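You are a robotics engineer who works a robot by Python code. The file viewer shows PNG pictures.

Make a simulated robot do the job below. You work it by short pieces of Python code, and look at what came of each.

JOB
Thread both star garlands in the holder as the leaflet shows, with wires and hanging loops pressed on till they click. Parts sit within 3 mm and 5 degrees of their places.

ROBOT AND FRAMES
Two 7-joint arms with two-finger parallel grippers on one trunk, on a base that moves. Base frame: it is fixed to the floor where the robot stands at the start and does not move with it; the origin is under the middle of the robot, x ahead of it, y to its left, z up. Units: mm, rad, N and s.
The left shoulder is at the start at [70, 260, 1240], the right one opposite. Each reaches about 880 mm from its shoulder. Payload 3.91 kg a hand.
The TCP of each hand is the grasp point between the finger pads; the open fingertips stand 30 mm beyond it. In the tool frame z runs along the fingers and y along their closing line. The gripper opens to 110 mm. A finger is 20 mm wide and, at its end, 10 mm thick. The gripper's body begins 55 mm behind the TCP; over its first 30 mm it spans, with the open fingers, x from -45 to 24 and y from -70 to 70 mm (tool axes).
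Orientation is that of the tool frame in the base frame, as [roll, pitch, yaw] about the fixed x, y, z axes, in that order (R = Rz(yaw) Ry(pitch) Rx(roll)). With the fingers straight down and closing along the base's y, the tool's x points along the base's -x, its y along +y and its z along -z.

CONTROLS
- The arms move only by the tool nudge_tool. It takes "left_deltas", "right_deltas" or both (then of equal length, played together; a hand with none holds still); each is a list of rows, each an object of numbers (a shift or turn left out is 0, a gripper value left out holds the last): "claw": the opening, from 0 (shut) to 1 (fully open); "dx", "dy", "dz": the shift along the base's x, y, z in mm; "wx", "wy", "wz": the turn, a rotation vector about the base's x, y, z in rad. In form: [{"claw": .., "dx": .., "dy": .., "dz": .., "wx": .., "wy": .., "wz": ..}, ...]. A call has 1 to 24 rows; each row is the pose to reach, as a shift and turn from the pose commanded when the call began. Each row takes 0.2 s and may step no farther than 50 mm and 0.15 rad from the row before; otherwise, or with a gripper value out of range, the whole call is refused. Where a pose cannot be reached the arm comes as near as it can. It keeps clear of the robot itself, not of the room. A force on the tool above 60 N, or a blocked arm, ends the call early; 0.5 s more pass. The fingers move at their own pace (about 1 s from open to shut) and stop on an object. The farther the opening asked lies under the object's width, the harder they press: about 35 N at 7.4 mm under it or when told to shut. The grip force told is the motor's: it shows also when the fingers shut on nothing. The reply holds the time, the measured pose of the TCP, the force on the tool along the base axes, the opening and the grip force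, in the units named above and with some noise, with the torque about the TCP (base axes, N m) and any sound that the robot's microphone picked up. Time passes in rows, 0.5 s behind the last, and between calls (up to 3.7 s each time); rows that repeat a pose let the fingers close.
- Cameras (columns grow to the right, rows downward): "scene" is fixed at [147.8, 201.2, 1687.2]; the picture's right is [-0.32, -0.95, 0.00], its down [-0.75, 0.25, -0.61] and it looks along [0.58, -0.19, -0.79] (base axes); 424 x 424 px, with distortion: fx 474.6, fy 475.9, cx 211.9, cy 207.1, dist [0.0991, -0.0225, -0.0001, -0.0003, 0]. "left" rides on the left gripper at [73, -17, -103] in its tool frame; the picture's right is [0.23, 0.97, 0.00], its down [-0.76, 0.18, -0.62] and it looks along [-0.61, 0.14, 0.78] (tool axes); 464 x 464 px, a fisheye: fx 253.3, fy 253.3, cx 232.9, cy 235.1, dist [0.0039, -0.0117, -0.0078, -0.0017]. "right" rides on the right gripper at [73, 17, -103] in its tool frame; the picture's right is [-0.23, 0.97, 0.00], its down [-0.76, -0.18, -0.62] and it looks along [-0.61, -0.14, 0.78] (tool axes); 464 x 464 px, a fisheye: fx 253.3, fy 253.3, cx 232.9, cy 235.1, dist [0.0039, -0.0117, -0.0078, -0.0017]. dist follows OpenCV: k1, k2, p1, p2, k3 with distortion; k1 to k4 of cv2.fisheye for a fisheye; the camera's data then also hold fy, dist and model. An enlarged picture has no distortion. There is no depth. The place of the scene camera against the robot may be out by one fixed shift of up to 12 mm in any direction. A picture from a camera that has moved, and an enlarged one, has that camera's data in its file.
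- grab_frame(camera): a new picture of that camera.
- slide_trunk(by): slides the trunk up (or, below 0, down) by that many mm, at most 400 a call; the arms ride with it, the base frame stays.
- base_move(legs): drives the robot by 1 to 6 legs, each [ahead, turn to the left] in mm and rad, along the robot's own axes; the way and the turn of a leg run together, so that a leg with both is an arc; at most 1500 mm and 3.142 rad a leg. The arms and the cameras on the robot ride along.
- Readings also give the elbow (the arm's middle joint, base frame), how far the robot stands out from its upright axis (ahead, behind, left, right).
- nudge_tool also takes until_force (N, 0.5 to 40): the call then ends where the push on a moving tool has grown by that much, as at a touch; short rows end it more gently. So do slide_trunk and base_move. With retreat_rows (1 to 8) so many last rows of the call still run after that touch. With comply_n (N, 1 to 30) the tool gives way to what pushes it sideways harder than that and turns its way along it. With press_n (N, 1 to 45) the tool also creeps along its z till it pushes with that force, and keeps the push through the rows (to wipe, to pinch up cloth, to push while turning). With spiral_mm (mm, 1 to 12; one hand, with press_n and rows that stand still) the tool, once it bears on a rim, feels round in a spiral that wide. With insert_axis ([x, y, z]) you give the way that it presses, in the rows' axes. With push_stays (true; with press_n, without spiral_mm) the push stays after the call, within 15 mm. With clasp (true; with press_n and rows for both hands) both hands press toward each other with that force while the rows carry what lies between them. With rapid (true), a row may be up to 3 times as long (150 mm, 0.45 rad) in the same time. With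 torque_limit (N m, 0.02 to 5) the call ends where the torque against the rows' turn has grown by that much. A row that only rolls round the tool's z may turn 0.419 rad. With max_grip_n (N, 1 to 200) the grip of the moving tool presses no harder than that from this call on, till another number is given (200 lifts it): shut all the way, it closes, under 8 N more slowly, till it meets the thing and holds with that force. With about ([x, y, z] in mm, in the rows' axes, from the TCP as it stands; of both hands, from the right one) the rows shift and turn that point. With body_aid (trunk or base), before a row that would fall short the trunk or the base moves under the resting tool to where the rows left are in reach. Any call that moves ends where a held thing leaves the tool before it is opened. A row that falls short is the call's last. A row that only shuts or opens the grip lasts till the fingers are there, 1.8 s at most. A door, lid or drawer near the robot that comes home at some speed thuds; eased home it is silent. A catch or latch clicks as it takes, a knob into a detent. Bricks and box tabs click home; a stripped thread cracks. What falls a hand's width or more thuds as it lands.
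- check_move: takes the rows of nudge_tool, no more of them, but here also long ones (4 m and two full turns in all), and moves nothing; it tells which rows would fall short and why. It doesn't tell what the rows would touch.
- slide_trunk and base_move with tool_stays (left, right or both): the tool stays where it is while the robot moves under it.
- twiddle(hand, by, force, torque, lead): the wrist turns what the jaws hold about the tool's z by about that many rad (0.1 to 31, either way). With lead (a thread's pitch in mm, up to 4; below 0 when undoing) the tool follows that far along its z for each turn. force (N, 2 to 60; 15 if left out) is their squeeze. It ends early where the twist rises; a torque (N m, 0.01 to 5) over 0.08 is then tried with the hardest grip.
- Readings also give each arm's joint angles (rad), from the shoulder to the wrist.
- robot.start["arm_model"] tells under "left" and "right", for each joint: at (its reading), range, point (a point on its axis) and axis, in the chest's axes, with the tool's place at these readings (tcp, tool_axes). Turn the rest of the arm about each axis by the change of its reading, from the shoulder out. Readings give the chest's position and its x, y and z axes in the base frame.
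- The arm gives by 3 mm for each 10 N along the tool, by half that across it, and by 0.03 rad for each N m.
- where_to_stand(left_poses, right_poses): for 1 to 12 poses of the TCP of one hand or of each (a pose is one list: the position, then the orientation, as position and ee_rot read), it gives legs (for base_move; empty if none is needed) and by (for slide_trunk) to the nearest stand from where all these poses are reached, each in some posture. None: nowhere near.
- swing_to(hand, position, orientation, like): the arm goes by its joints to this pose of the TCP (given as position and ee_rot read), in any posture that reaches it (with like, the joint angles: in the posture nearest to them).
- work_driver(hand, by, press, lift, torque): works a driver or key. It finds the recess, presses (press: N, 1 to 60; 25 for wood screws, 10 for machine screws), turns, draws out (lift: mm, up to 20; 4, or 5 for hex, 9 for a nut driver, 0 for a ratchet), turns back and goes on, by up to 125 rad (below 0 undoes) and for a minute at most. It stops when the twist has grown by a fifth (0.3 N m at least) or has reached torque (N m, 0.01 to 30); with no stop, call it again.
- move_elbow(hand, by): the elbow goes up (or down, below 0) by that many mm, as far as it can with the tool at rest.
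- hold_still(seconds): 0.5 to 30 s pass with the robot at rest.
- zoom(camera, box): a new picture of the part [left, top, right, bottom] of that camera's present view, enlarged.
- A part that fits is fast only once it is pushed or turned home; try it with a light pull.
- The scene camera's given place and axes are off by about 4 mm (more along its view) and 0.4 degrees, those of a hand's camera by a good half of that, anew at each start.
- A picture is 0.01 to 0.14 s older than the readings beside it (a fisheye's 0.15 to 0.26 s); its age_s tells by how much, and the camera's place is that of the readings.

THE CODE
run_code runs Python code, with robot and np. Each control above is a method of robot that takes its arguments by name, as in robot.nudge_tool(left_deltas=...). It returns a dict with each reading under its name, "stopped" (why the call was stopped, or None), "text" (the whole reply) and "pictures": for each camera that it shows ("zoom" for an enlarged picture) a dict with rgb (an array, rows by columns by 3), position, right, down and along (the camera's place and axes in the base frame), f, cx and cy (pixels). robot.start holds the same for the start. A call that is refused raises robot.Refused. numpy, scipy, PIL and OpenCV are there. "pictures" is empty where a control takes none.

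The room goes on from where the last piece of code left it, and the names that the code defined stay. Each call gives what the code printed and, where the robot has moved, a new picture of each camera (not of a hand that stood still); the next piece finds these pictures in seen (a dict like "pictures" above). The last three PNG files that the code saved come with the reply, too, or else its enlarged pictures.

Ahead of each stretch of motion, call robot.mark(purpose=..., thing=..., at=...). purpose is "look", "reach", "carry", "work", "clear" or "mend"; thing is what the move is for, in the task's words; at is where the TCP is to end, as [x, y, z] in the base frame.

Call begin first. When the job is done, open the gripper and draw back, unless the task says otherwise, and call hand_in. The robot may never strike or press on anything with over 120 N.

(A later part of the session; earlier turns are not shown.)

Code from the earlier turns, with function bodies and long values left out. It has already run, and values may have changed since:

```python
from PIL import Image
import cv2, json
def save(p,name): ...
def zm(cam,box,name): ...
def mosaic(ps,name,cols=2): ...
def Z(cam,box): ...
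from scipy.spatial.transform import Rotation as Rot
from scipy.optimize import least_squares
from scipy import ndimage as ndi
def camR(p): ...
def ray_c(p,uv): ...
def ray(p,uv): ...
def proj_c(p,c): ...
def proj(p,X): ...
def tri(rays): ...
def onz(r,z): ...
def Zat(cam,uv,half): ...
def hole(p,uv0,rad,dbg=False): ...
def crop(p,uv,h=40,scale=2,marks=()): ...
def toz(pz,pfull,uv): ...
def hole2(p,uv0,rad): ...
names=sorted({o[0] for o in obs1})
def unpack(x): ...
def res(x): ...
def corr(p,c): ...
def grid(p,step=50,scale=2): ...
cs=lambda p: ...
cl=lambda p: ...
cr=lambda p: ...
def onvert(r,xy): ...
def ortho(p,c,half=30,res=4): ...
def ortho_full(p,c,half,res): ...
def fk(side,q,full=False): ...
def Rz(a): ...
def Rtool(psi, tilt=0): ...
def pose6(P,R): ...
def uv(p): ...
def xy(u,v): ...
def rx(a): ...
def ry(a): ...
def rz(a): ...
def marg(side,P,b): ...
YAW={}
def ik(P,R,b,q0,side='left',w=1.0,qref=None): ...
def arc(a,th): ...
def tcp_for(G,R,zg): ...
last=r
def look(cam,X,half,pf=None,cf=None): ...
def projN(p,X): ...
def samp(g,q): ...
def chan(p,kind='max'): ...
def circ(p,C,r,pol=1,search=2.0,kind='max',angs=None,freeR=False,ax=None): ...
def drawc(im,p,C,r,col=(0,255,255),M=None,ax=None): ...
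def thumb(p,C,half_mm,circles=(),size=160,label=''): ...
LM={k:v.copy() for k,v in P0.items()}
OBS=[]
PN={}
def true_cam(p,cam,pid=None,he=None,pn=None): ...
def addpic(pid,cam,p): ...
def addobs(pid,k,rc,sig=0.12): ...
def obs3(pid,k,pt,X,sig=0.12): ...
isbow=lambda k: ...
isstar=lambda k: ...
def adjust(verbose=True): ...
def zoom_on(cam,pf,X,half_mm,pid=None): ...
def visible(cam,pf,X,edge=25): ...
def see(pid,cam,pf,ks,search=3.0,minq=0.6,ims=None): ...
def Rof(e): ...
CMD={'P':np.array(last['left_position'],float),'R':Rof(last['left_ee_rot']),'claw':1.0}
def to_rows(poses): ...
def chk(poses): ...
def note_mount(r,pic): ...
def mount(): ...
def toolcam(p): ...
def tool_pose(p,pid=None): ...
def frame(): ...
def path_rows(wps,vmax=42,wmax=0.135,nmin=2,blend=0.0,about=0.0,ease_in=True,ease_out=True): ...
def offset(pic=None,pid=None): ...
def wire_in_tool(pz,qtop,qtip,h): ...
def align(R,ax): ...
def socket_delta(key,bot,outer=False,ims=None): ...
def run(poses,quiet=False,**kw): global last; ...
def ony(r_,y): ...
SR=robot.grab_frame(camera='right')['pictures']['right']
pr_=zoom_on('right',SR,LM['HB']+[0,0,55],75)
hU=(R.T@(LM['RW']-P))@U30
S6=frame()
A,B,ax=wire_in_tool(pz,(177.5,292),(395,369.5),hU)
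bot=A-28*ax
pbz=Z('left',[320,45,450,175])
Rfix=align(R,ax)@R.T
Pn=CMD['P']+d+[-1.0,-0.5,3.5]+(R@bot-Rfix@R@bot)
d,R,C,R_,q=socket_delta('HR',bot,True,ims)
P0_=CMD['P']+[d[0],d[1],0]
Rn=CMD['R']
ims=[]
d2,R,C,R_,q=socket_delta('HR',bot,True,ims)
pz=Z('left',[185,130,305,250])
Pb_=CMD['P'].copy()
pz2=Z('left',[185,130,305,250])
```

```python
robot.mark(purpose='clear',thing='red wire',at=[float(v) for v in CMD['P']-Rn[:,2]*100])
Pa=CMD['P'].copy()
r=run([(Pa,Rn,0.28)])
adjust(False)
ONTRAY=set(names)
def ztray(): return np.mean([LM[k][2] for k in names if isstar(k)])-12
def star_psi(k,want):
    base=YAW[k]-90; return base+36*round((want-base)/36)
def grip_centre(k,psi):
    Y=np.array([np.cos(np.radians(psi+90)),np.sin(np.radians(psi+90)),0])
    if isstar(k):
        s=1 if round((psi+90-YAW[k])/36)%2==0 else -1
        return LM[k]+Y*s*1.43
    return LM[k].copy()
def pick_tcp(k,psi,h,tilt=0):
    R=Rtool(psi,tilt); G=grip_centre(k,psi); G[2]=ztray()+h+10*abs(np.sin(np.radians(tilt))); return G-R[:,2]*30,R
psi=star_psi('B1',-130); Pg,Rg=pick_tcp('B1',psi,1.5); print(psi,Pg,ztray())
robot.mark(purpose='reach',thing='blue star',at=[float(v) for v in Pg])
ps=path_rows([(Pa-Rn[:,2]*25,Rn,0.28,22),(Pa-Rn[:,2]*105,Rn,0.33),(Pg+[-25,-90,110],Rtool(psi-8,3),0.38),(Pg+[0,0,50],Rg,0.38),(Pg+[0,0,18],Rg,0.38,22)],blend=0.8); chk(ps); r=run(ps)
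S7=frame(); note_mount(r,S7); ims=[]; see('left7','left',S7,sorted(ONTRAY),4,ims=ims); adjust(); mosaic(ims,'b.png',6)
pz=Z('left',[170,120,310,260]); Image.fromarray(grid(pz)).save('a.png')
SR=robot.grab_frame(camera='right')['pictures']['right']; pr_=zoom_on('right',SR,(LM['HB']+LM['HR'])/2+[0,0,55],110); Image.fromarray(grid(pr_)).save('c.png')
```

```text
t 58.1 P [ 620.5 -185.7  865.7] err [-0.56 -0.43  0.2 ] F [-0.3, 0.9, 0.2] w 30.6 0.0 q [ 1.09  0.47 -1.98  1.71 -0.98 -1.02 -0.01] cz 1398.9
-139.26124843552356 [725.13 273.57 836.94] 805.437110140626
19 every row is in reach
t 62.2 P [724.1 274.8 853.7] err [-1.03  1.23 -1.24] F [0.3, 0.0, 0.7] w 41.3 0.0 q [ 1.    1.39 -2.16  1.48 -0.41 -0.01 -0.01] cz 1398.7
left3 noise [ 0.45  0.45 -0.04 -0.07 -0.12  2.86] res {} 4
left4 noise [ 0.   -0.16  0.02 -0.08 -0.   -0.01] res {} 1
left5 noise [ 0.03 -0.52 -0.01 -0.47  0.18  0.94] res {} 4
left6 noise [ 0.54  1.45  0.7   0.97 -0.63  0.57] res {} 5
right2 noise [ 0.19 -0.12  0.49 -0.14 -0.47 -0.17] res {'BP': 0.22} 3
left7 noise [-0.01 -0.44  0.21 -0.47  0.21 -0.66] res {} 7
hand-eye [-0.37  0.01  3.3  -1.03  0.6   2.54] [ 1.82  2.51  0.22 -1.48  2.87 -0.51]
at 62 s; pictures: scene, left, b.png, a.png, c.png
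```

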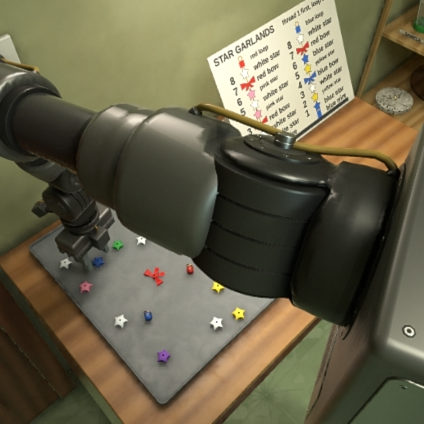

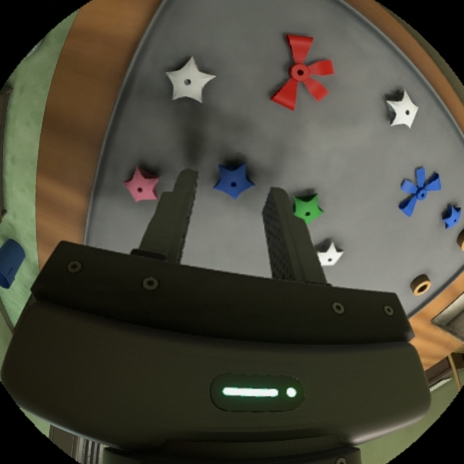

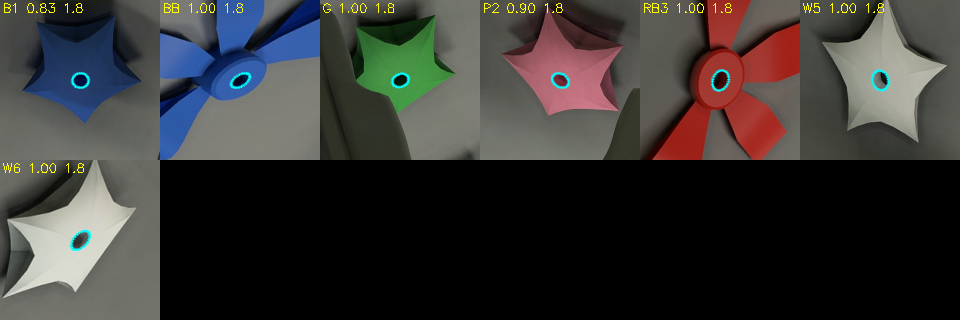

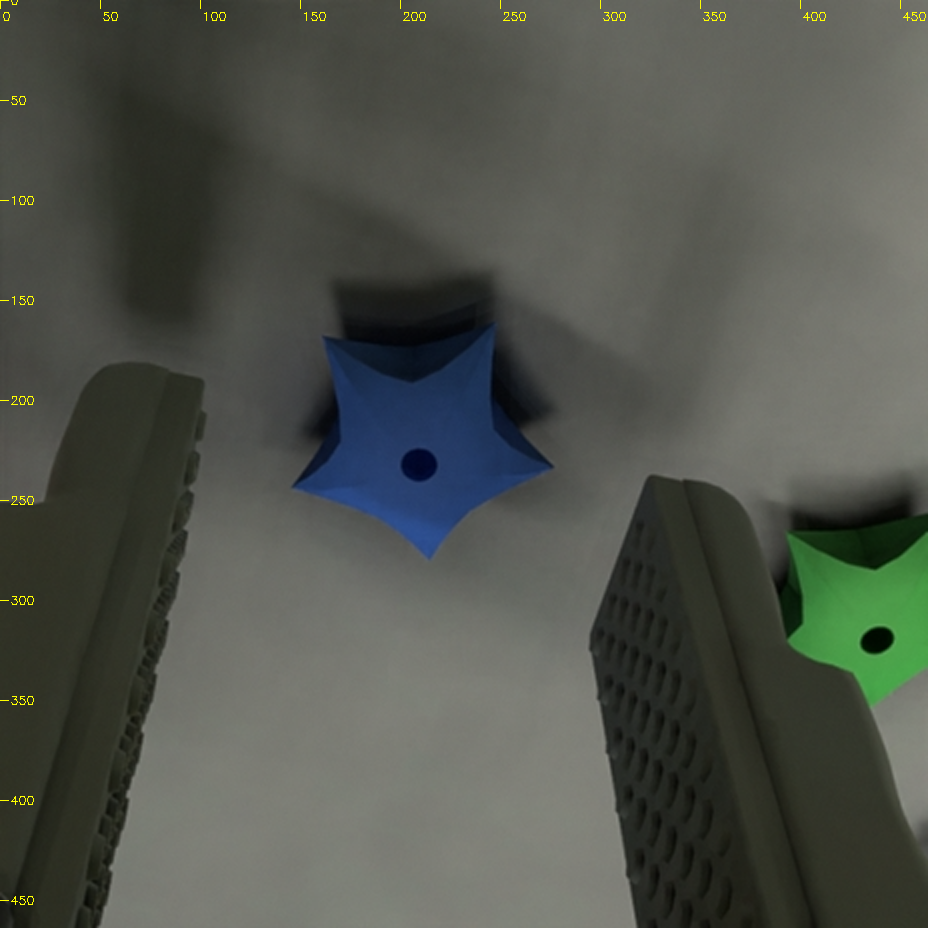

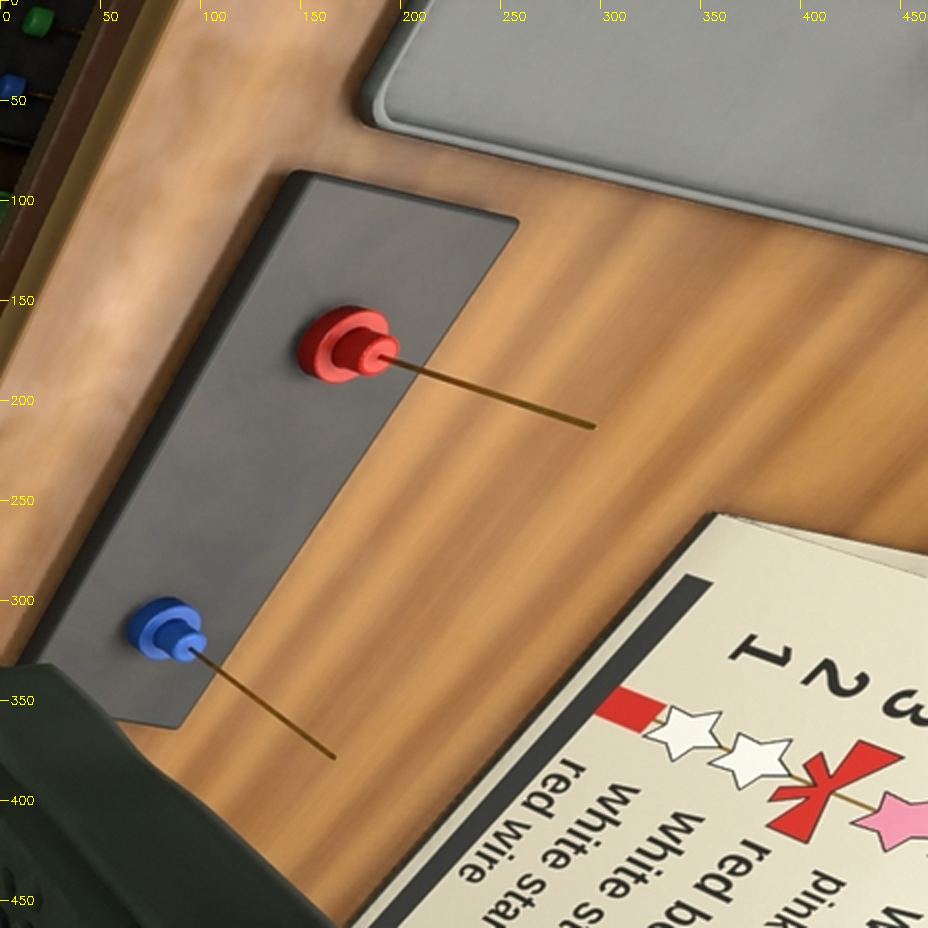

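```python
print('elbow',uv(np.array(last['left_elbow'])),last['left_elbow'][2])
LM['RP']=np.array([*LM['HR'][:2],847.0]); LM['RTs']=np.array([*LM['HR'][:2],946.7])
addpic('right3','right',SR)
for k,q in (('RP',(190,178)),('RTs',(297.5,213.3)),('BP',(95,324)),('BTs',(167.5,378.7))): addobs('right3',k,ray_c(pr_,q),0.25)
P,R=tool_pose(S7,'left7'); Pg,Rg=pick_tcp('B1',psi,1.5); dW=Rot.from_matrix(Rg@R.T).as_rotvec(); print(Pg-P,dW*1000,'hole in tool',R.T@(LM['B1']-P))
Rn=Rot.from_rotvec(dW).as_matrix()@CMD['R']; Pn=CMD['P']+(Pg-P)
d=Pg-P
r=run(path_rows([(Pn+[0,0,9],Rn,0.37),(Pn,Rn,0.35,5)],vmax=7,blend=0.4))
S8=frame(); note_mount(r,S8); ims=[]; see('left8','left',S8,sorted(ONTRAY),4,ims=ims); adjust(False); P,R=tool_pose(S8,'left8'); Pg,Rg=pick_tcp('B1',psi,1.5)
print('left over',R.T@(Pg-P),Rot.from_matrix(Rg@R.T).as_rotvec()*1000,'hole in tool',R.T@(LM['B1']-P),PN['left8'])
pz=Z('left',[170,140,310,280]); Image.fromarray(grid(pz)).save('a.png')
```

```text
elbow [720.41  26.79] 1337.0
[  2.35  -0.55 -18.82] [ 3.28 -0.69  0.65] hole in tool [ 1.52  0.44 38.32]
t 63.5 P [725.7 272.4 836.6] err [-1.78 -0.62  0.48] F [-0.7, 0.1, -0.1] w 39.6 0.1 q [ 0.95  1.34 -2.16  1.42 -0.37  0.    0.01] cz 1398.7
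left over [-0.19 -0.76 -0.75] [-4.7   1.96  1.09] hole in tool [-0.29 -2.14 18.75] [ 0.48  0.7   0.88  0.15 -0.11  0.79]
at 64 s; pictures: scene, left, a.png
```

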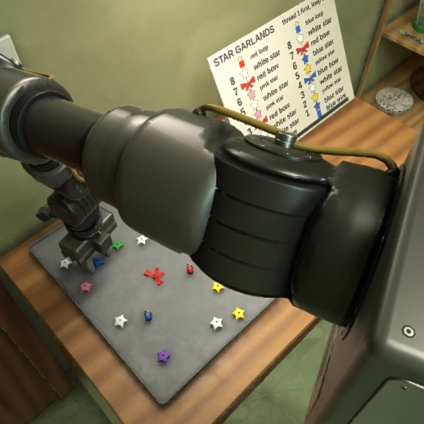

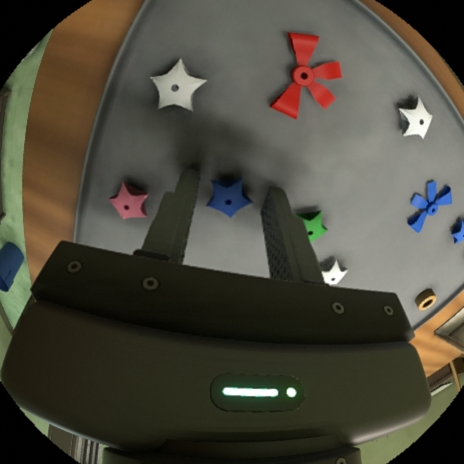

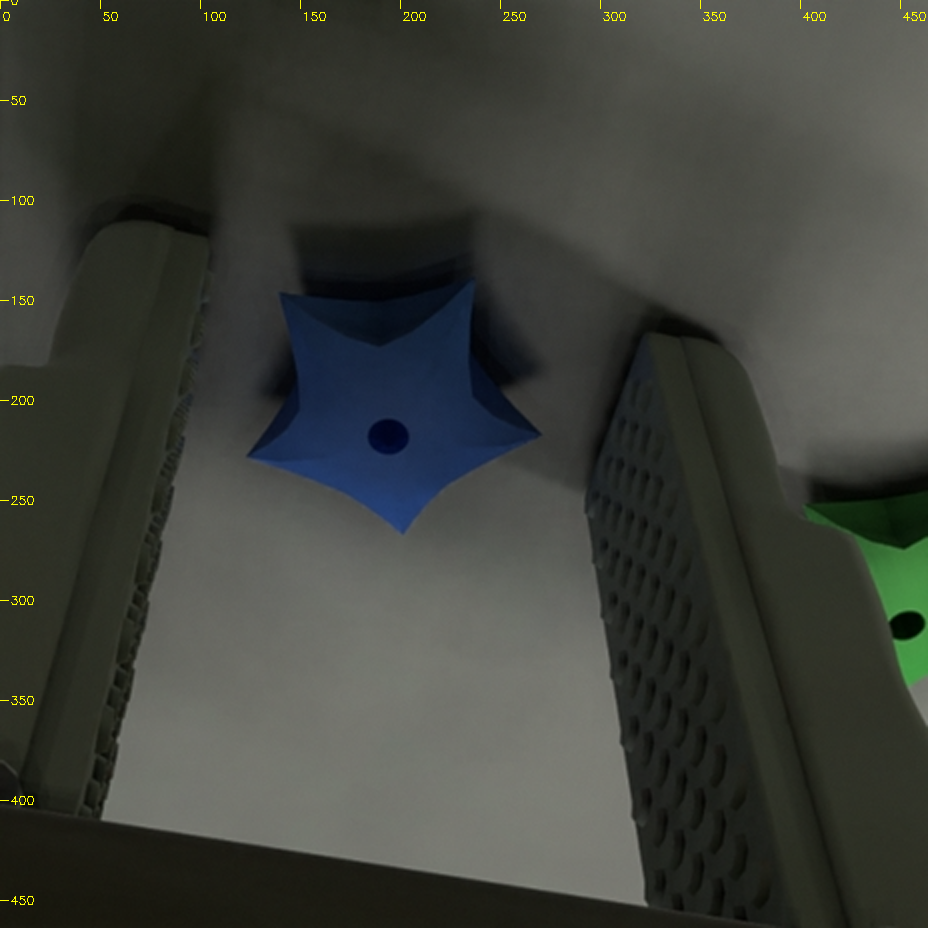

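```python
robot.mark(purpose='carry',thing='blue star',at=[float(v) for v in LM['BP']+[0,0,50]])
r=run([(CMD['P'],CMD['R'],0.0)],max_grip_n=8); ONTRAY.discard('B1')
pz=Z('left',[190,160,280,250]); Image.fromarray(grid(pz)).save('a.png')
tc=toolcam(pz); print(circ(tc,[0,-1.4,18.75],1.8,1,3))
```

```text
t 64.9 P [726.  272.5 836.5] err [-1.48 -0.52  0.38] F [0.1, 0.5, 1.0] w 25.9 4.7 q [ 0.94  1.34 -2.16  1.42 -0.37  0.01  0.01] cz 1398.7
(array([-1.03, -1.77, 18.75]), 1.8, 0.6805555555555556)
at 65 s; pictures: scene, left, a.png
```

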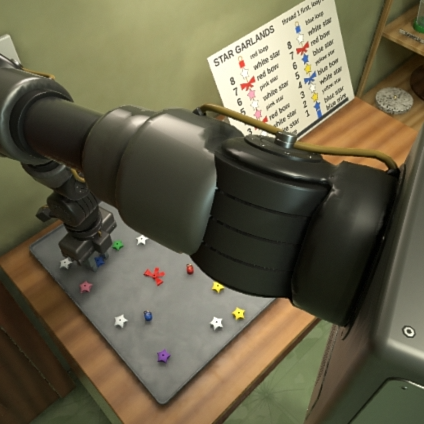

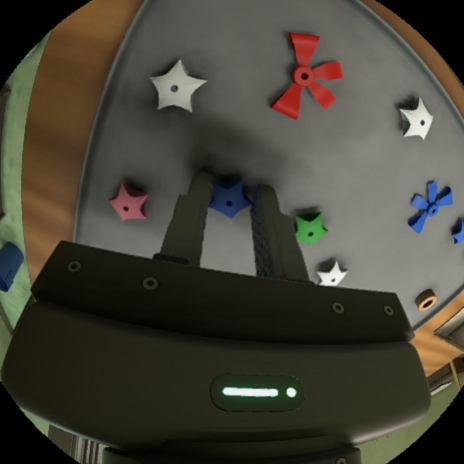

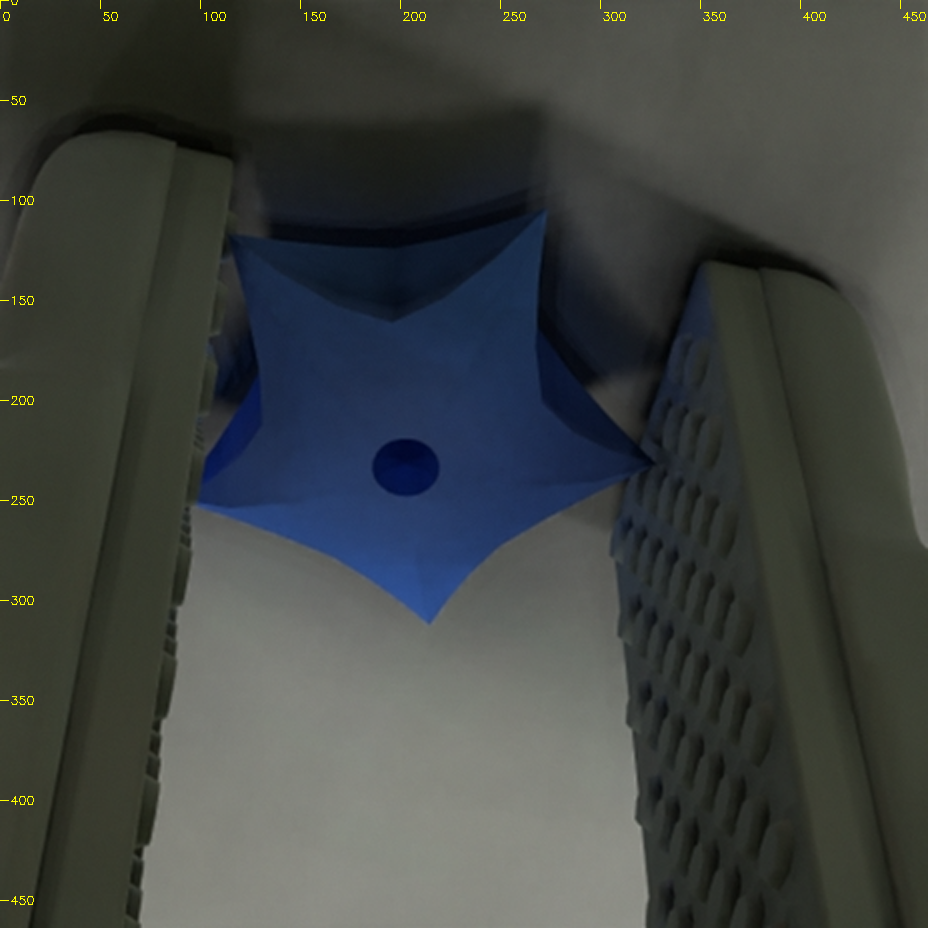

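```python
Hh=np.array([-1.03,-1.77,18.75]); Rt_=Rtool(-130)
Pt=LM['BTs']+[0,0,22+12]-Rt_@Hh; Pa=CMD['P'].copy()
ps=path_rows([(Pa+[0,0,22],CMD['R'],0,14),(Pa+[-5,-60,110],CMD['R'],0),(Pt+[5,110,8],Rt_,0),(Pt+[0,15,3],Rt_,0),(Pt,Rt_,0,15)],blend=0.9); chk(ps); r=run(ps)
S9=frame(); note_mount(r,S9); print(offset(S9))
pz=Z('left',[175,110,305,240]); Image.fromarray(grid(pz)).save('a.png')
SR=robot.grab_frame(camera='right')['pictures']['right']; pr_=zoom_on('right',SR,LM['BTs']+[0,0,0],62); Image.fromarray(grid(pr_)).save('b.png')
```

```text
20 every row is in reach
t 69.2 P [ 681.  -297.5  997.7] err [-0.92 -1.21 -1.7 ] F [0.7, 0.2, 0.0] w 25.9 5.0 q [ 1.43  0.33 -1.81  1.24 -1.26 -0.04  0.96] cz 1396.9
(array([-1.95, -1.47, -0.72]), array([ 0., -0., -0.]))
at 69 s; pictures: scene, left, a.png, b.png
```

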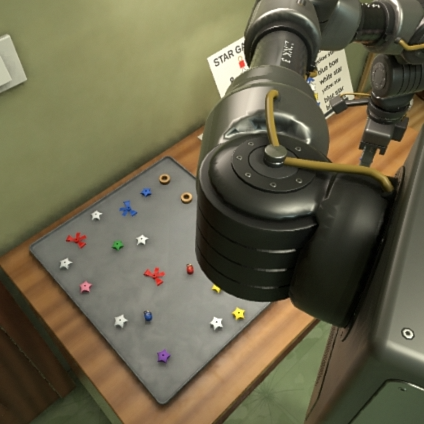

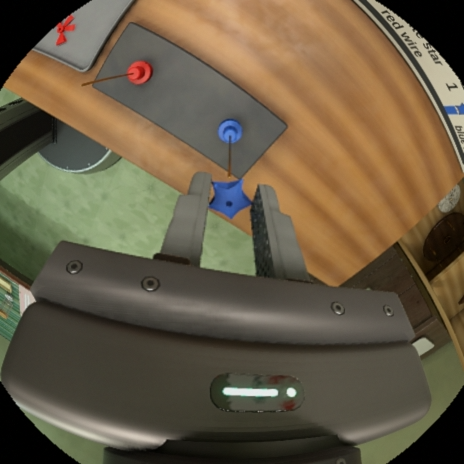

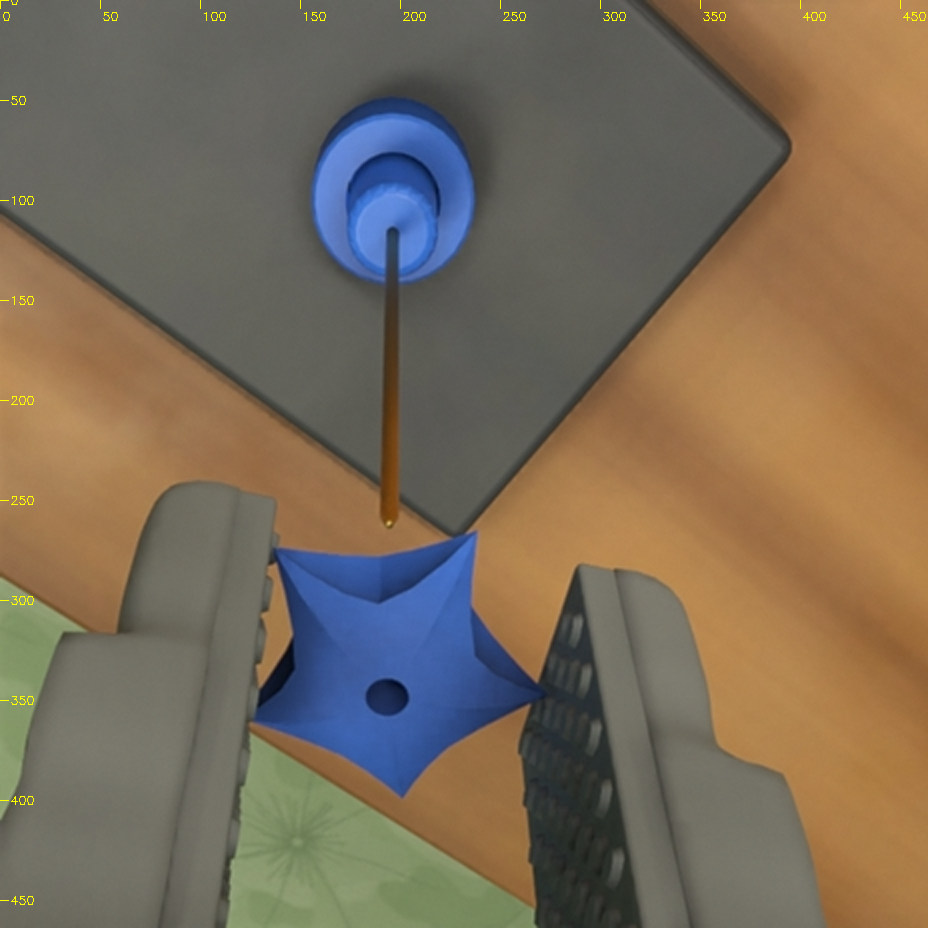

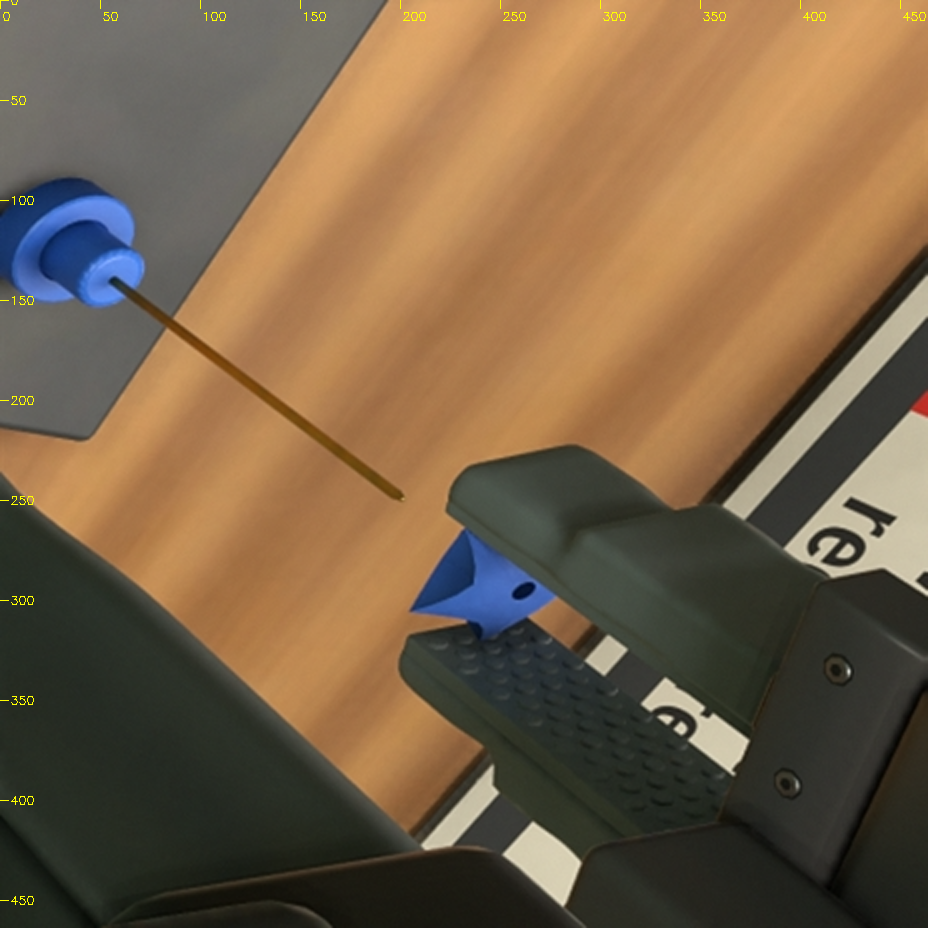

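```python
for k,q in (('BP',(196,116.5)),('BTs',(194.2,262.3))): addpic('left9','left',S9); addobs('left9',k,ray_c(pz,q),0.08)
p9=Z('left',[75,45,165,135]); Image.fromarray(grid(p9)).save('c.png')
WIRE={'B':('BP','BTs'),'R':('RP','RTs')}
def wire_axis(w):
    a,b=LM[WIRE[w][0]],LM[WIRE[w][1]]; return a,b,(b-a)/np.linalg.norm(b-a)
def wire_line(p,w,z0,z1,slope=False,rng_=5.0):
    """shift of the wire across the view (mm), from its two edges between heights z0 and z1"""
    a,b,ax=wire_axis(w); n=np.cross(ax,b-p['position']); n/=np.linalg.norm(n)
    zs=np.linspace(z0,z1,40); X=a+np.outer((zs-a[2])/ax[2],ax); st=0.04; s=np.arange(-rng_-3,rng_+3,st)
    q=projN(p,X[:,None]+s[None,:,None]*n); img=ndi.gaussian_filter(p['rgb'].astype(float),(0.6,0.6,0))
    V=np.stack([samp(img[...,c],q) for c in range(3)],-1)
    G=np.linalg.norm(ndi.gaussian_filter1d(V,2.0,axis=1,order=1),axis=2); G=G/(G.max(1,keepdims=True)+0.3)
    k=int(round(0.9/st)); E=np.sqrt(np.roll(G,k,1)*np.roll(G,-k,1)); E[:,np.abs(s)>rng_+1.5]=0
    best=None; zc=(z0+z1)/2
    for m in (np.arange(-0.03,0.0301,0.001) if slope else [0.0]):
        Es=np.mean([np.interp(s+m*(z-zc),s,e) for z,e in zip(zs,E)],0); Es[np.abs(s)>rng_]=0; i=np.argmax(Es)
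        if best is None or Es[i]>best[0]:
            w_=np.clip(Es-0.75*Es[i],0,None)*(np.abs(s-s[i])<0.6); best=(Es[i],(w_*s).sum()/w_.sum(),m)
    sc,off,m=best
    line=lambda z:a+ax*(z-a[2])/ax[2]+n*(off+m*(z-zc))
    return line,n,sc,off,m
def right_view(X,half=30):
    pf=robot.grab_frame(camera='right')['pictures']['right']; return zoom_on('right',pf,X,half)
STACK={'B':0.0,'R':0.0}
def aim(w,Hh,thick,show=True,hole_fn=None):
    """offset (wire - hole) in x, y from the two hand cameras; Hh: hole's top in the tool frame"""
    pf=frame(); P,R=tool_pose(pf); X=P+R@Hh; a,b,ax=wire_axis(w); zb=X[2]-thick; zs=a[2]+STACK[w]
    ims=[]; N=[]; S=[]; info=[]
    for cam in ('left','right'):
        z1=min(b[2]-4,zb-(23 if cam=='left' else 17)); z0=max(zs+2.5,z1-45)
        mid=(X+np.array([*b[:2],z0]))/2
        p=zoom_on('left',pf,mid,36) if cam=='left' else right_view(mid,42)
        line,n,sc,off,m=wire_line(p,w,z0,z1,slope=(z1-z0)>35)
        if hole_fn: C,q=hole_fn(cam,p,X,R)
        else: C,_,q=circ(p,X+(n*off if cam=='right' else 0),1.8,1,2.0 if cam=='left' else 3.5)
        if cam=='left': Hh=R.T@(C-P); X=C
        A_,B_=line(z0),line(b[2]); nn=np.cross(A_-p['position'],B_-p['position']); nn/=np.linalg.norm(nn)
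        N.append(nn[:2]); S.append(-nn@(C-p['position'])); info.append('%s wire %.2f off %.1f slope %.3f hole %.2f'%(cam,sc,off,m,q))
        im=p['rgb'].copy(); drawc(im,p,C,1.8)
        for z in list(np.linspace(z0,z1,6))+[b[2],X[2]]:
            u=projN(p,line(z)); cv2.circle(im,(int(round(u[0]*4)),int(round(u[1]*4))),4,(255,0,255),-1,cv2.LINE_AA,2)
        ims.append(im)
    d=np.linalg.solve(np.array(N),np.array(S))
    if show: print('aim',d,'gap %.1f'%(zb-b[2]),'Hh',Hh,info); mosaic(ims,'aim.png')
    return d,zb-b[2],Hh,R
d,gap,Hh,R=aim('B',Hh,12)
```

```text
aim [-0.18 -0.03] gap 21.3 Hh [-1.15 -1.64 18.75] ['left wire 0.80 off -1.0 slope 0.000 hole 0.65', 'right wire 0.89 off -0.2 slope 0.000 hole 1.00']
at 69 s; pictures: c.png, aim.png
```

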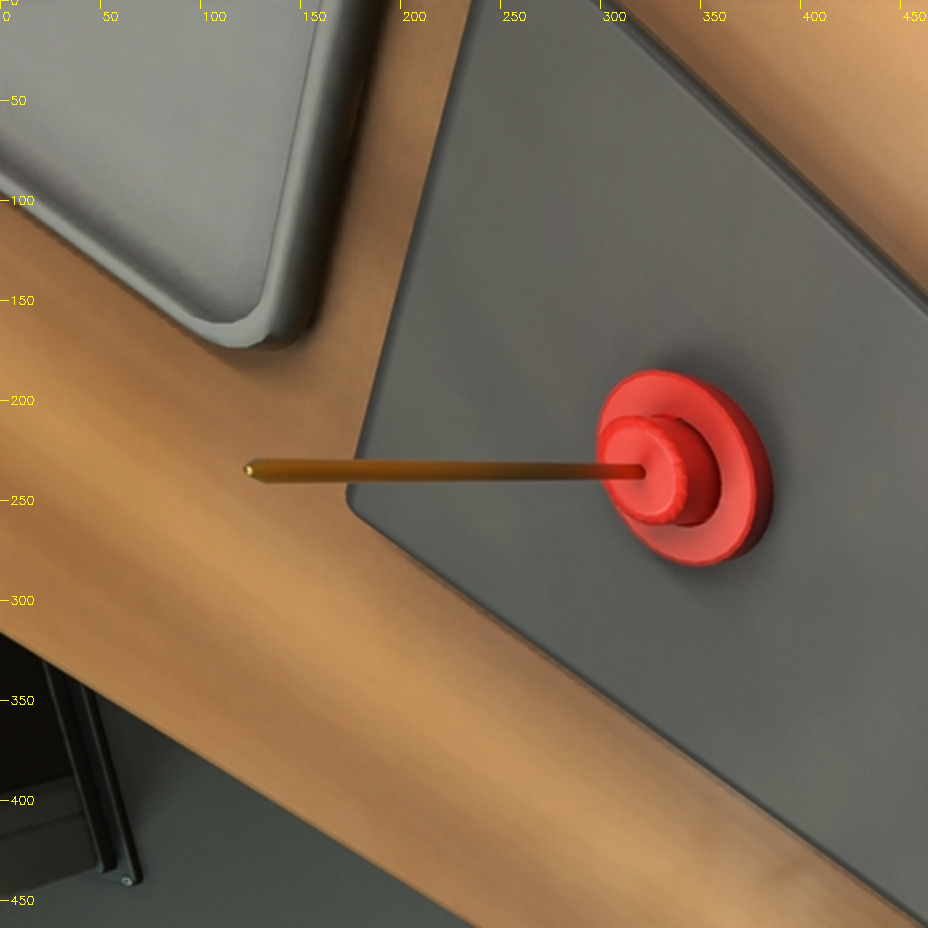

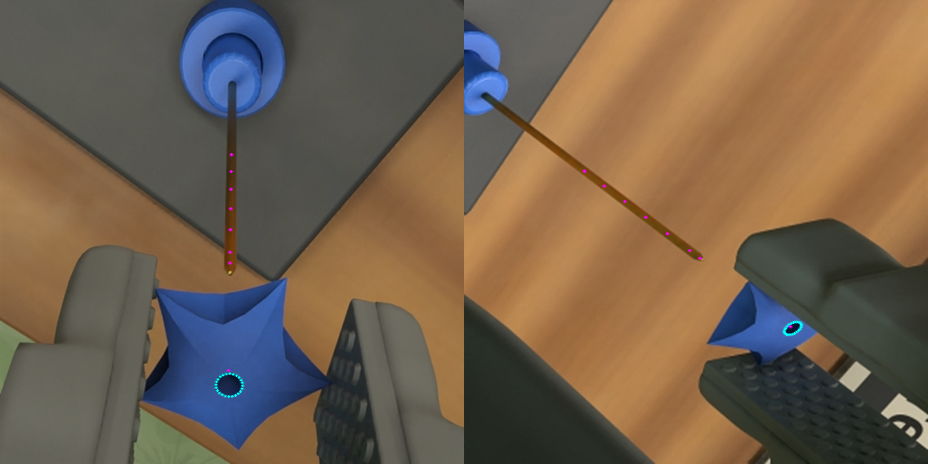

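```python
addobs('left9','RP',ray_c(p9,(319.5,235.5)),0.12); addobs('left9','RTs',ray_c(p9,(123,234.8)),0.12); see('left9','left',S9,['RB1'],4)
r=run(path_rows([(CMD['P']+[d[0],d[1],-(gap-3.5)],CMD['R'],0)],vmax=9))
d,gap,Hh,R=aim('B',Hh,12)
```

```text
t 70.0 P [ 681.  -298.4  981.1] err [-0.74 -2.08 -0.52] F [0.7, -0.8, -0.4] w 25.9 4.9 q [ 1.4   0.31 -1.82  1.2  -1.23 -0.05  0.93] cz 1396.9
aim [1.47 5.56] gap 3.9 Hh [-1.12 -1.65 18.75] ['left wire 0.79 off -1.5 slope -0.002 hole 0.69', 'right wire 0.88 off -0.7 slope 0.000 hole 0.36']
at 70 s; pictures: scene, left, aim.png
```

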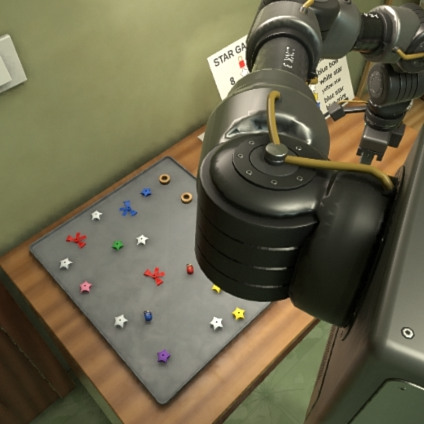

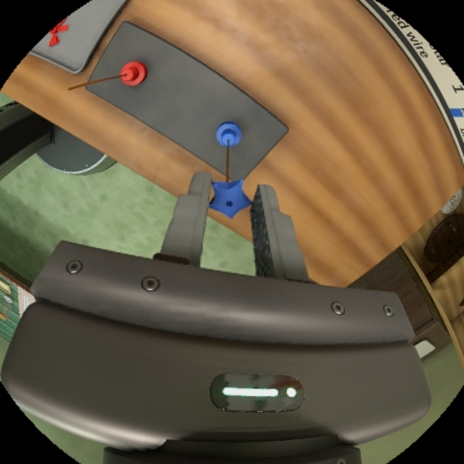

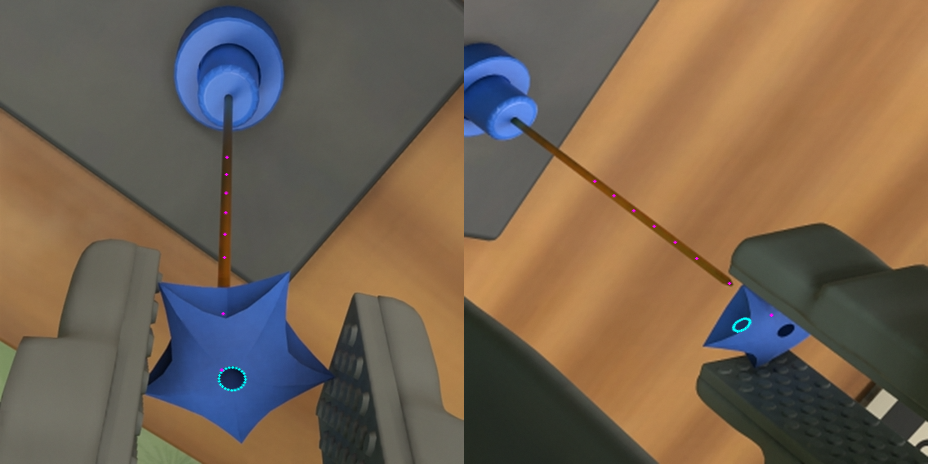

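```python
def find_hole(p,X,along,across,r=1.8):
    """search for the dark hole near X (level plane), wide along the view"""
    g=chan(p,'max'); a=p['rgb'].astype(float); e=X-p['position']; e[2]=0; e/=np.linalg.norm(e); n=np.array([-e[1],e[0],0])
    G=np.stack(np.meshgrid(np.arange(-along,along,0.25),np.arange(-across,across,0.25)),-1).reshape(-1,2); O=X+G[:,:1]*e+G[:,1:]*n
    an=np.radians(np.arange(0,360,20.)); D=np.column_stack([np.cos(an),np.sin(an),0*an])
    gi=samp(g,projN(p,O[:,None]+(r-0.65)*D)); go=samp(g,projN(p,O[:,None]+(r+0.75)*D))
    sc=np.percentile((go-gi)/(go+10),20,axis=1); i=np.argmax(sc); return O[i],sc[i]
def hole_std(cam,p,X,R):
    C,sc=find_hole(p,X,3 if cam=='left' else 10,3 if cam=='left' else 5)
    C,_,q=circ(p,C,1.8,1,0.5); return C,q
d,gap,Hh,R=aim('B',Hh,12,hole_fn=hole_std); a1=np.array(Image.open('aim.png'))
print(frame()['age_s'],robot.grab_frame(camera='right')['pictures']['right']['age_s'])
pA=Z('left',[175,110,305,240]); pB=Z('right',[360,130,440,210])
r=run([(CMD['P'],CMD['R'],0)])
d,gap,Hh,R=aim('B',Hh,12,hole_fn=hole_std)
pA2=Z('left',[175,110,305,240]); pB2=Z('right',[360,130,440,210])
mosaic([pA,pA2,pB,pB2],'a.png')
```

```text
aim [-1.27  0.69] gap 3.9 Hh [-1.17 -1.61 18.75] ['left wire 0.80 off -1.5 slope -0.002 hole 0.64', 'right wire 0.88 off -0.7 slope 0.000 hole 1.00']
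0.195 0.231
t 70.3 P [ 680.7 -298.1  981.4] err [-1.04 -1.78 -0.22] F [-0.5, 0.5, -0.7] w 25.9 5.2 q [ 1.4   0.31 -1.82  1.2  -1.23 -0.05  0.93] cz 1396.9
aim [-0.43  0.8 ] gap 4.2 Hh [-1.14 -1.69 18.75] ['left wire 0.80 off -1.2 slope -0.002 hole 0.65', 'right wire 0.88 off -0.4 slope 0.000 hole 1.00']
at 70 s; pictures: scene, aim.png, a.png
```

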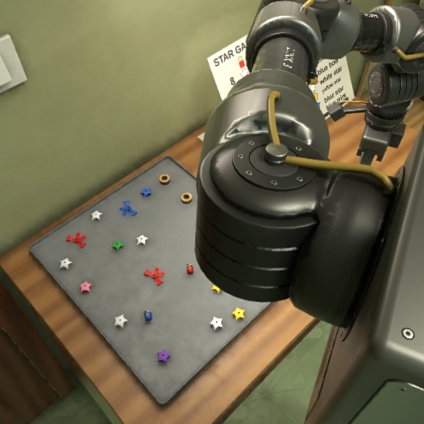

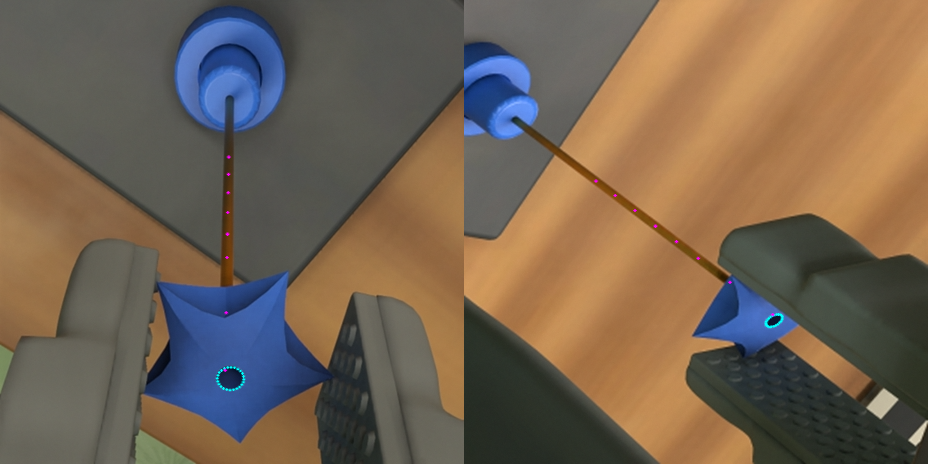

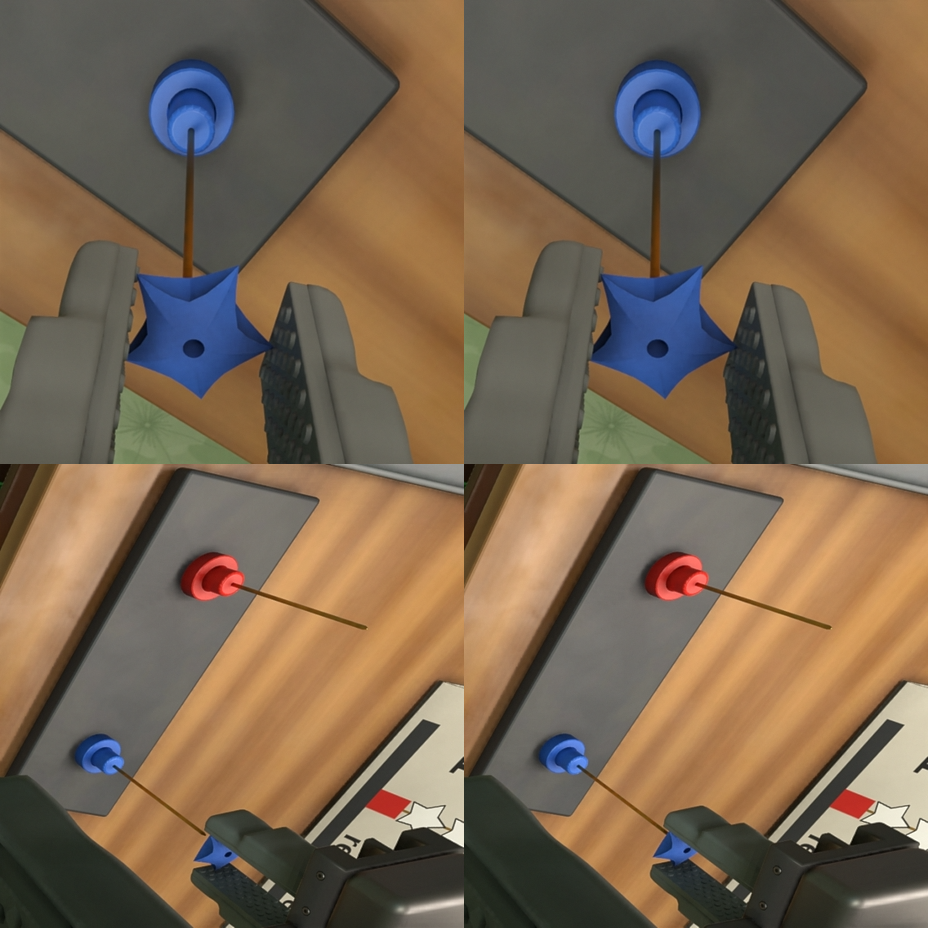

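```python
robot.mark(purpose='work',thing='blue star',at=[float(v) for v in LM['BP']+[0,0,52]])
P0_=CMD['P']+[d[0],d[1],0]; Rn=CMD['R']
r=run([(P0_+[0,0,-z],Rn,0) for z in (0.8,2.2,4,6,8.5,11.5,15,19,22,22,22)],until_force=2.2)
pA=Z('left',[175,130,305,260]); pB=right_view(LM['BTs'],42); mosaic([pA,pB],'a.png')
```

```text
t 72.7 P [ 679.9 -296.4  959.2] err [-1.41 -0.88 -0.42] F [2.2, -0.4, 0.2] w 25.9 5.2 q [ 1.36  0.3  -1.83  1.17 -1.2  -0.07  0.91] cz 1396.9
at 73 s; pictures: scene, left, a.png
```

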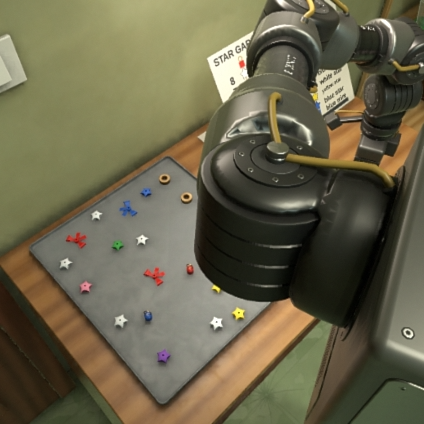

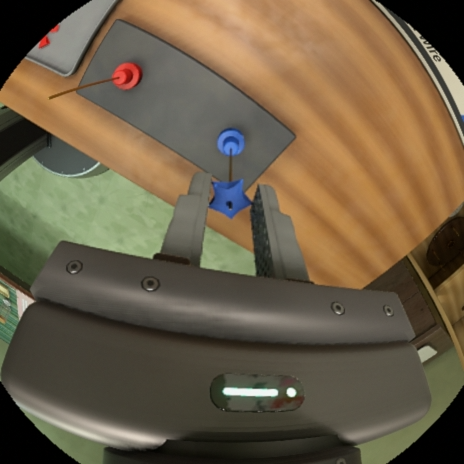

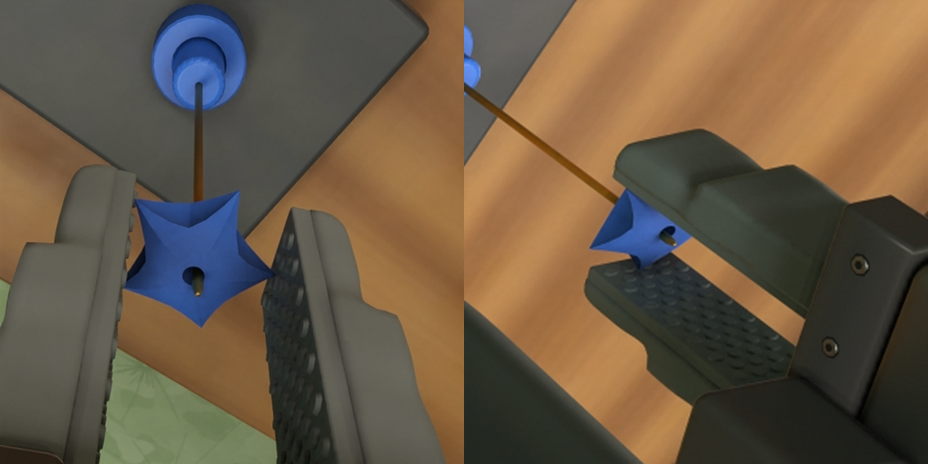

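```python
P0_=CMD['P'].copy()
r=run([(P0_+[0.7+0.5*z/60,-0.1,-z],Rn,0) for z in (3,8,15,23,31,39,47,54,59,60,60)],until_force=4)
pA=Z('left',[175,130,305,330]); pB=right_view(LM['BP']+[0,0,50],70); mosaic([pA,pB],'a.png')
```

```text
t 75.8 P [ 681.  -297.1  899.5] err [-1.51 -1.48 -0.12] F [-1.2, -2.6, 0.1] w 25.9 5.2 q [ 1.26  0.24 -1.87  0.98 -1.1  -0.06  0.81] cz 1396.9
at 76 s; pictures: scene, left, a.png
```

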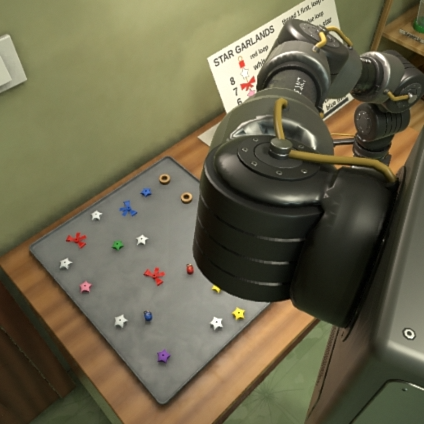

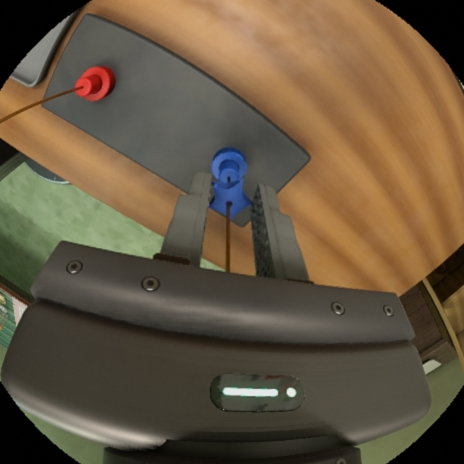

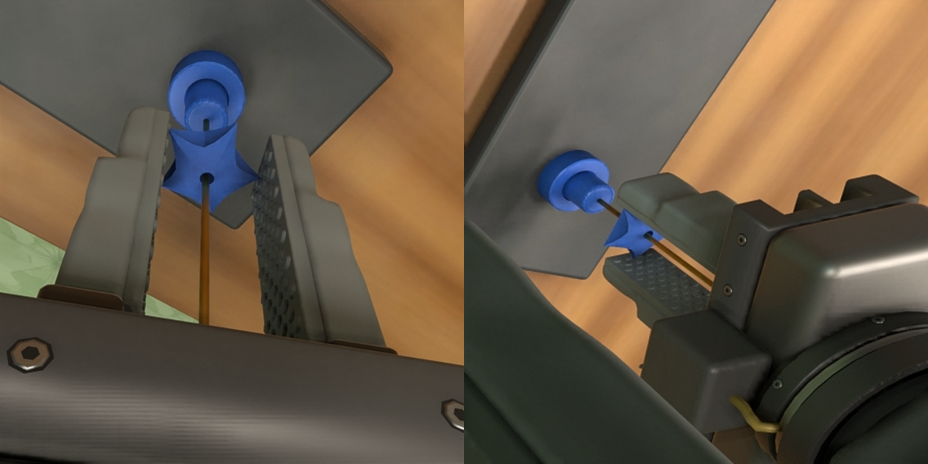

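```python
AIM={'B':(np.array([681.7,-295.6,0])+Rt_@np.array([-1.15,-1.65,0]))[:2]}; print(AIM,LM['BTs'])
def settle(ps,n=2): return ps+[ps[-1]]*n
def clearance(k,psi,open_mm):
    R=Rtool(psi); G=grip_centre(k,psi); out=[]
    for j in list(ONTRAY)+['RL','BL']:
        if j==k or j not in LM: continue
        l=R.T@(LM[j]-G); dx=max(abs(l[0])-10,0); dy=max(open_mm/2-abs(l[1]),abs(l[1])-open_mm/2-13,0)
        out.append((round(float(np.hypot(dx,dy)-(25 if isbow(j) else 15 if isstar(j) else 8)),1),j))
    return sorted(out)[:2]
NP=[10]
def locate(ks,ims=None):
    """fit this picture's pose to the parts on the tray"""
    pf=frame(); note_mount(last,pf); pid='left%d'%NP[0]; NP[0]+=1
    see(pid,'left',pf,ks,4,0.6,ims=ims); os=[o for o in OBS if o[0]==pid]
    def f(x):
        t=true_cam(pf,'left',pn=x); c=(np.array([LM[o[1]] for o in os])-t['position'])@camR(t); n=np.linalg.norm(c,axis=1)[:,None]
        return np.r_[((c/n-np.array([o[2] for o in os]))*n/0.12).ravel(),x/np.array([1.0]*3+[2.0]*3)]
    s=least_squares(f,np.zeros(6),loss='soft_l1'); PN[pid]=s.x
    e=np.linalg.norm(s.fun[:-6].reshape(-1,3),axis=1)*0.12
    print(pid,{o[1]:round(float(v),2) for o,v in zip(os,e)},'noise',s.x)
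    return tool_pose(pf,pid)+(pf,pid)
def leave_wire(w,open_to):
    """waypoints that lift the open fingers off the wire"""
    Pa=CMD['P'].copy(); Ra=CMD['R']; top=LM[WIRE[w][1]][2]+30+16; X=Ra[:,0]
    return [(np.array([*(Pa+X*6)[:2],max(top-12,Pa[2]+12)]),Ra,open_to,32),(np.array([*(Pa+X*22)[:2],max(top+6,Pa[2]+25)]),Ra,open_to)]
NAME={'W':'white star','P':'pink star','Y':'yellow star','B':'blue star'}
def thing(k): return {'RB':'red bow','BB':'blue bow','RL':'red loop','BL':'blue loop'}.get(k[:2]) or NAME[k[0]]
def release(k,w,open_to=0.37):
    robot.mark(purpose='clear',thing=thing(k),at=[float(CMD['P'][0]),float(CMD['P'][1]),995.0])
    r=run([(CMD['P'],CMD['R'],open_to)]); STACK[w]+=8 if isbow(k) else 12
def go_pick(k,psi,w,open_to=0.37,tilt=0,h=1.5,via=None,show=True):
    Pg,Rg=pick_tcp(k,psi,h,tilt); print(k,'psi',round(psi,1),'clear',clearance(k,psi,open_to*110))
    robot.mark(purpose='reach',thing=thing(k),at=[float(v) for v in Pg])
    wps=leave_wire(w,max(CMD['claw'],0.3)); Pl=wps[-1][0]; zt=Pl[2]
    # stay above the wires until past them
    dv=Pg-Pl; dist=np.linalg.norm(dv[:2]); e=dv/dist; e[2]=0
    sr=np.dot(LM['RTs']-Pl,e); s1=min(max(sr+45,40),dist*0.8)
    from scipy.spatial.transform import Slerp
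    sl=Slerp([0,1],Rot.from_matrix(np.array([CMD['R'],Rg])))
    wps+=[(Pl+e*s1+[0,0,2],sl(min(s1/dist*1.1,1)).as_matrix(),open_to)]
    wps+=via or []
    wps+=[(Pg-Rg[:,2]*55-e*min(12,dist*0.1),Rg,open_to),(Pg-Rg[:,2]*16,Rg,open_to,24)]
    ps=settle(path_rows(wps,blend=0.7),1); t=robot.check_move(left_deltas=to_rows(ps[:24]))['text']
    if 'every row is in reach' not in t: print(len(ps),t); return None
    return run(ps)
release('B1','B')
pA=Z('left',[175,110,305,240]); pB=right_view(LM['BP']+[0,0,10],35)
psi=star_psi('Y1',-130); r=go_pick('Y1',psi,'B')
pC=right_view(LM['BP']+[0,0,45],70); pD=Z('left',[150,100,330,280]); mosaic([pA,pB,pC,pD],'a.png')
```

```text
{'B': array([ 679.7 , -295.42])} [ 679.9  -295.94  946.65]
t 76.5 P [ 682.  -295.   898.1] err [-0.51  0.62 -1.52] F [0.9, -0.4, 0.2] w 41.1 0.1 q [ 1.26  0.25 -1.87  0.98 -1.09 -0.06  0.8 ] cz 1396.9
Y1 psi -132.4 clear [(7.4, 'W1'), (36.9, 'Y2')]
t 80.2 P [514.4  31.4 851.7] err [-2.09 -0.83 -1.  ] F [0.6, 0.5, -0.1] w 41.1 0.1 q [ 0.9   0.93 -1.99  2.08 -0.8  -0.79  0.91] cz 1399.1
at 80 s; pictures: scene, left, a.png
```

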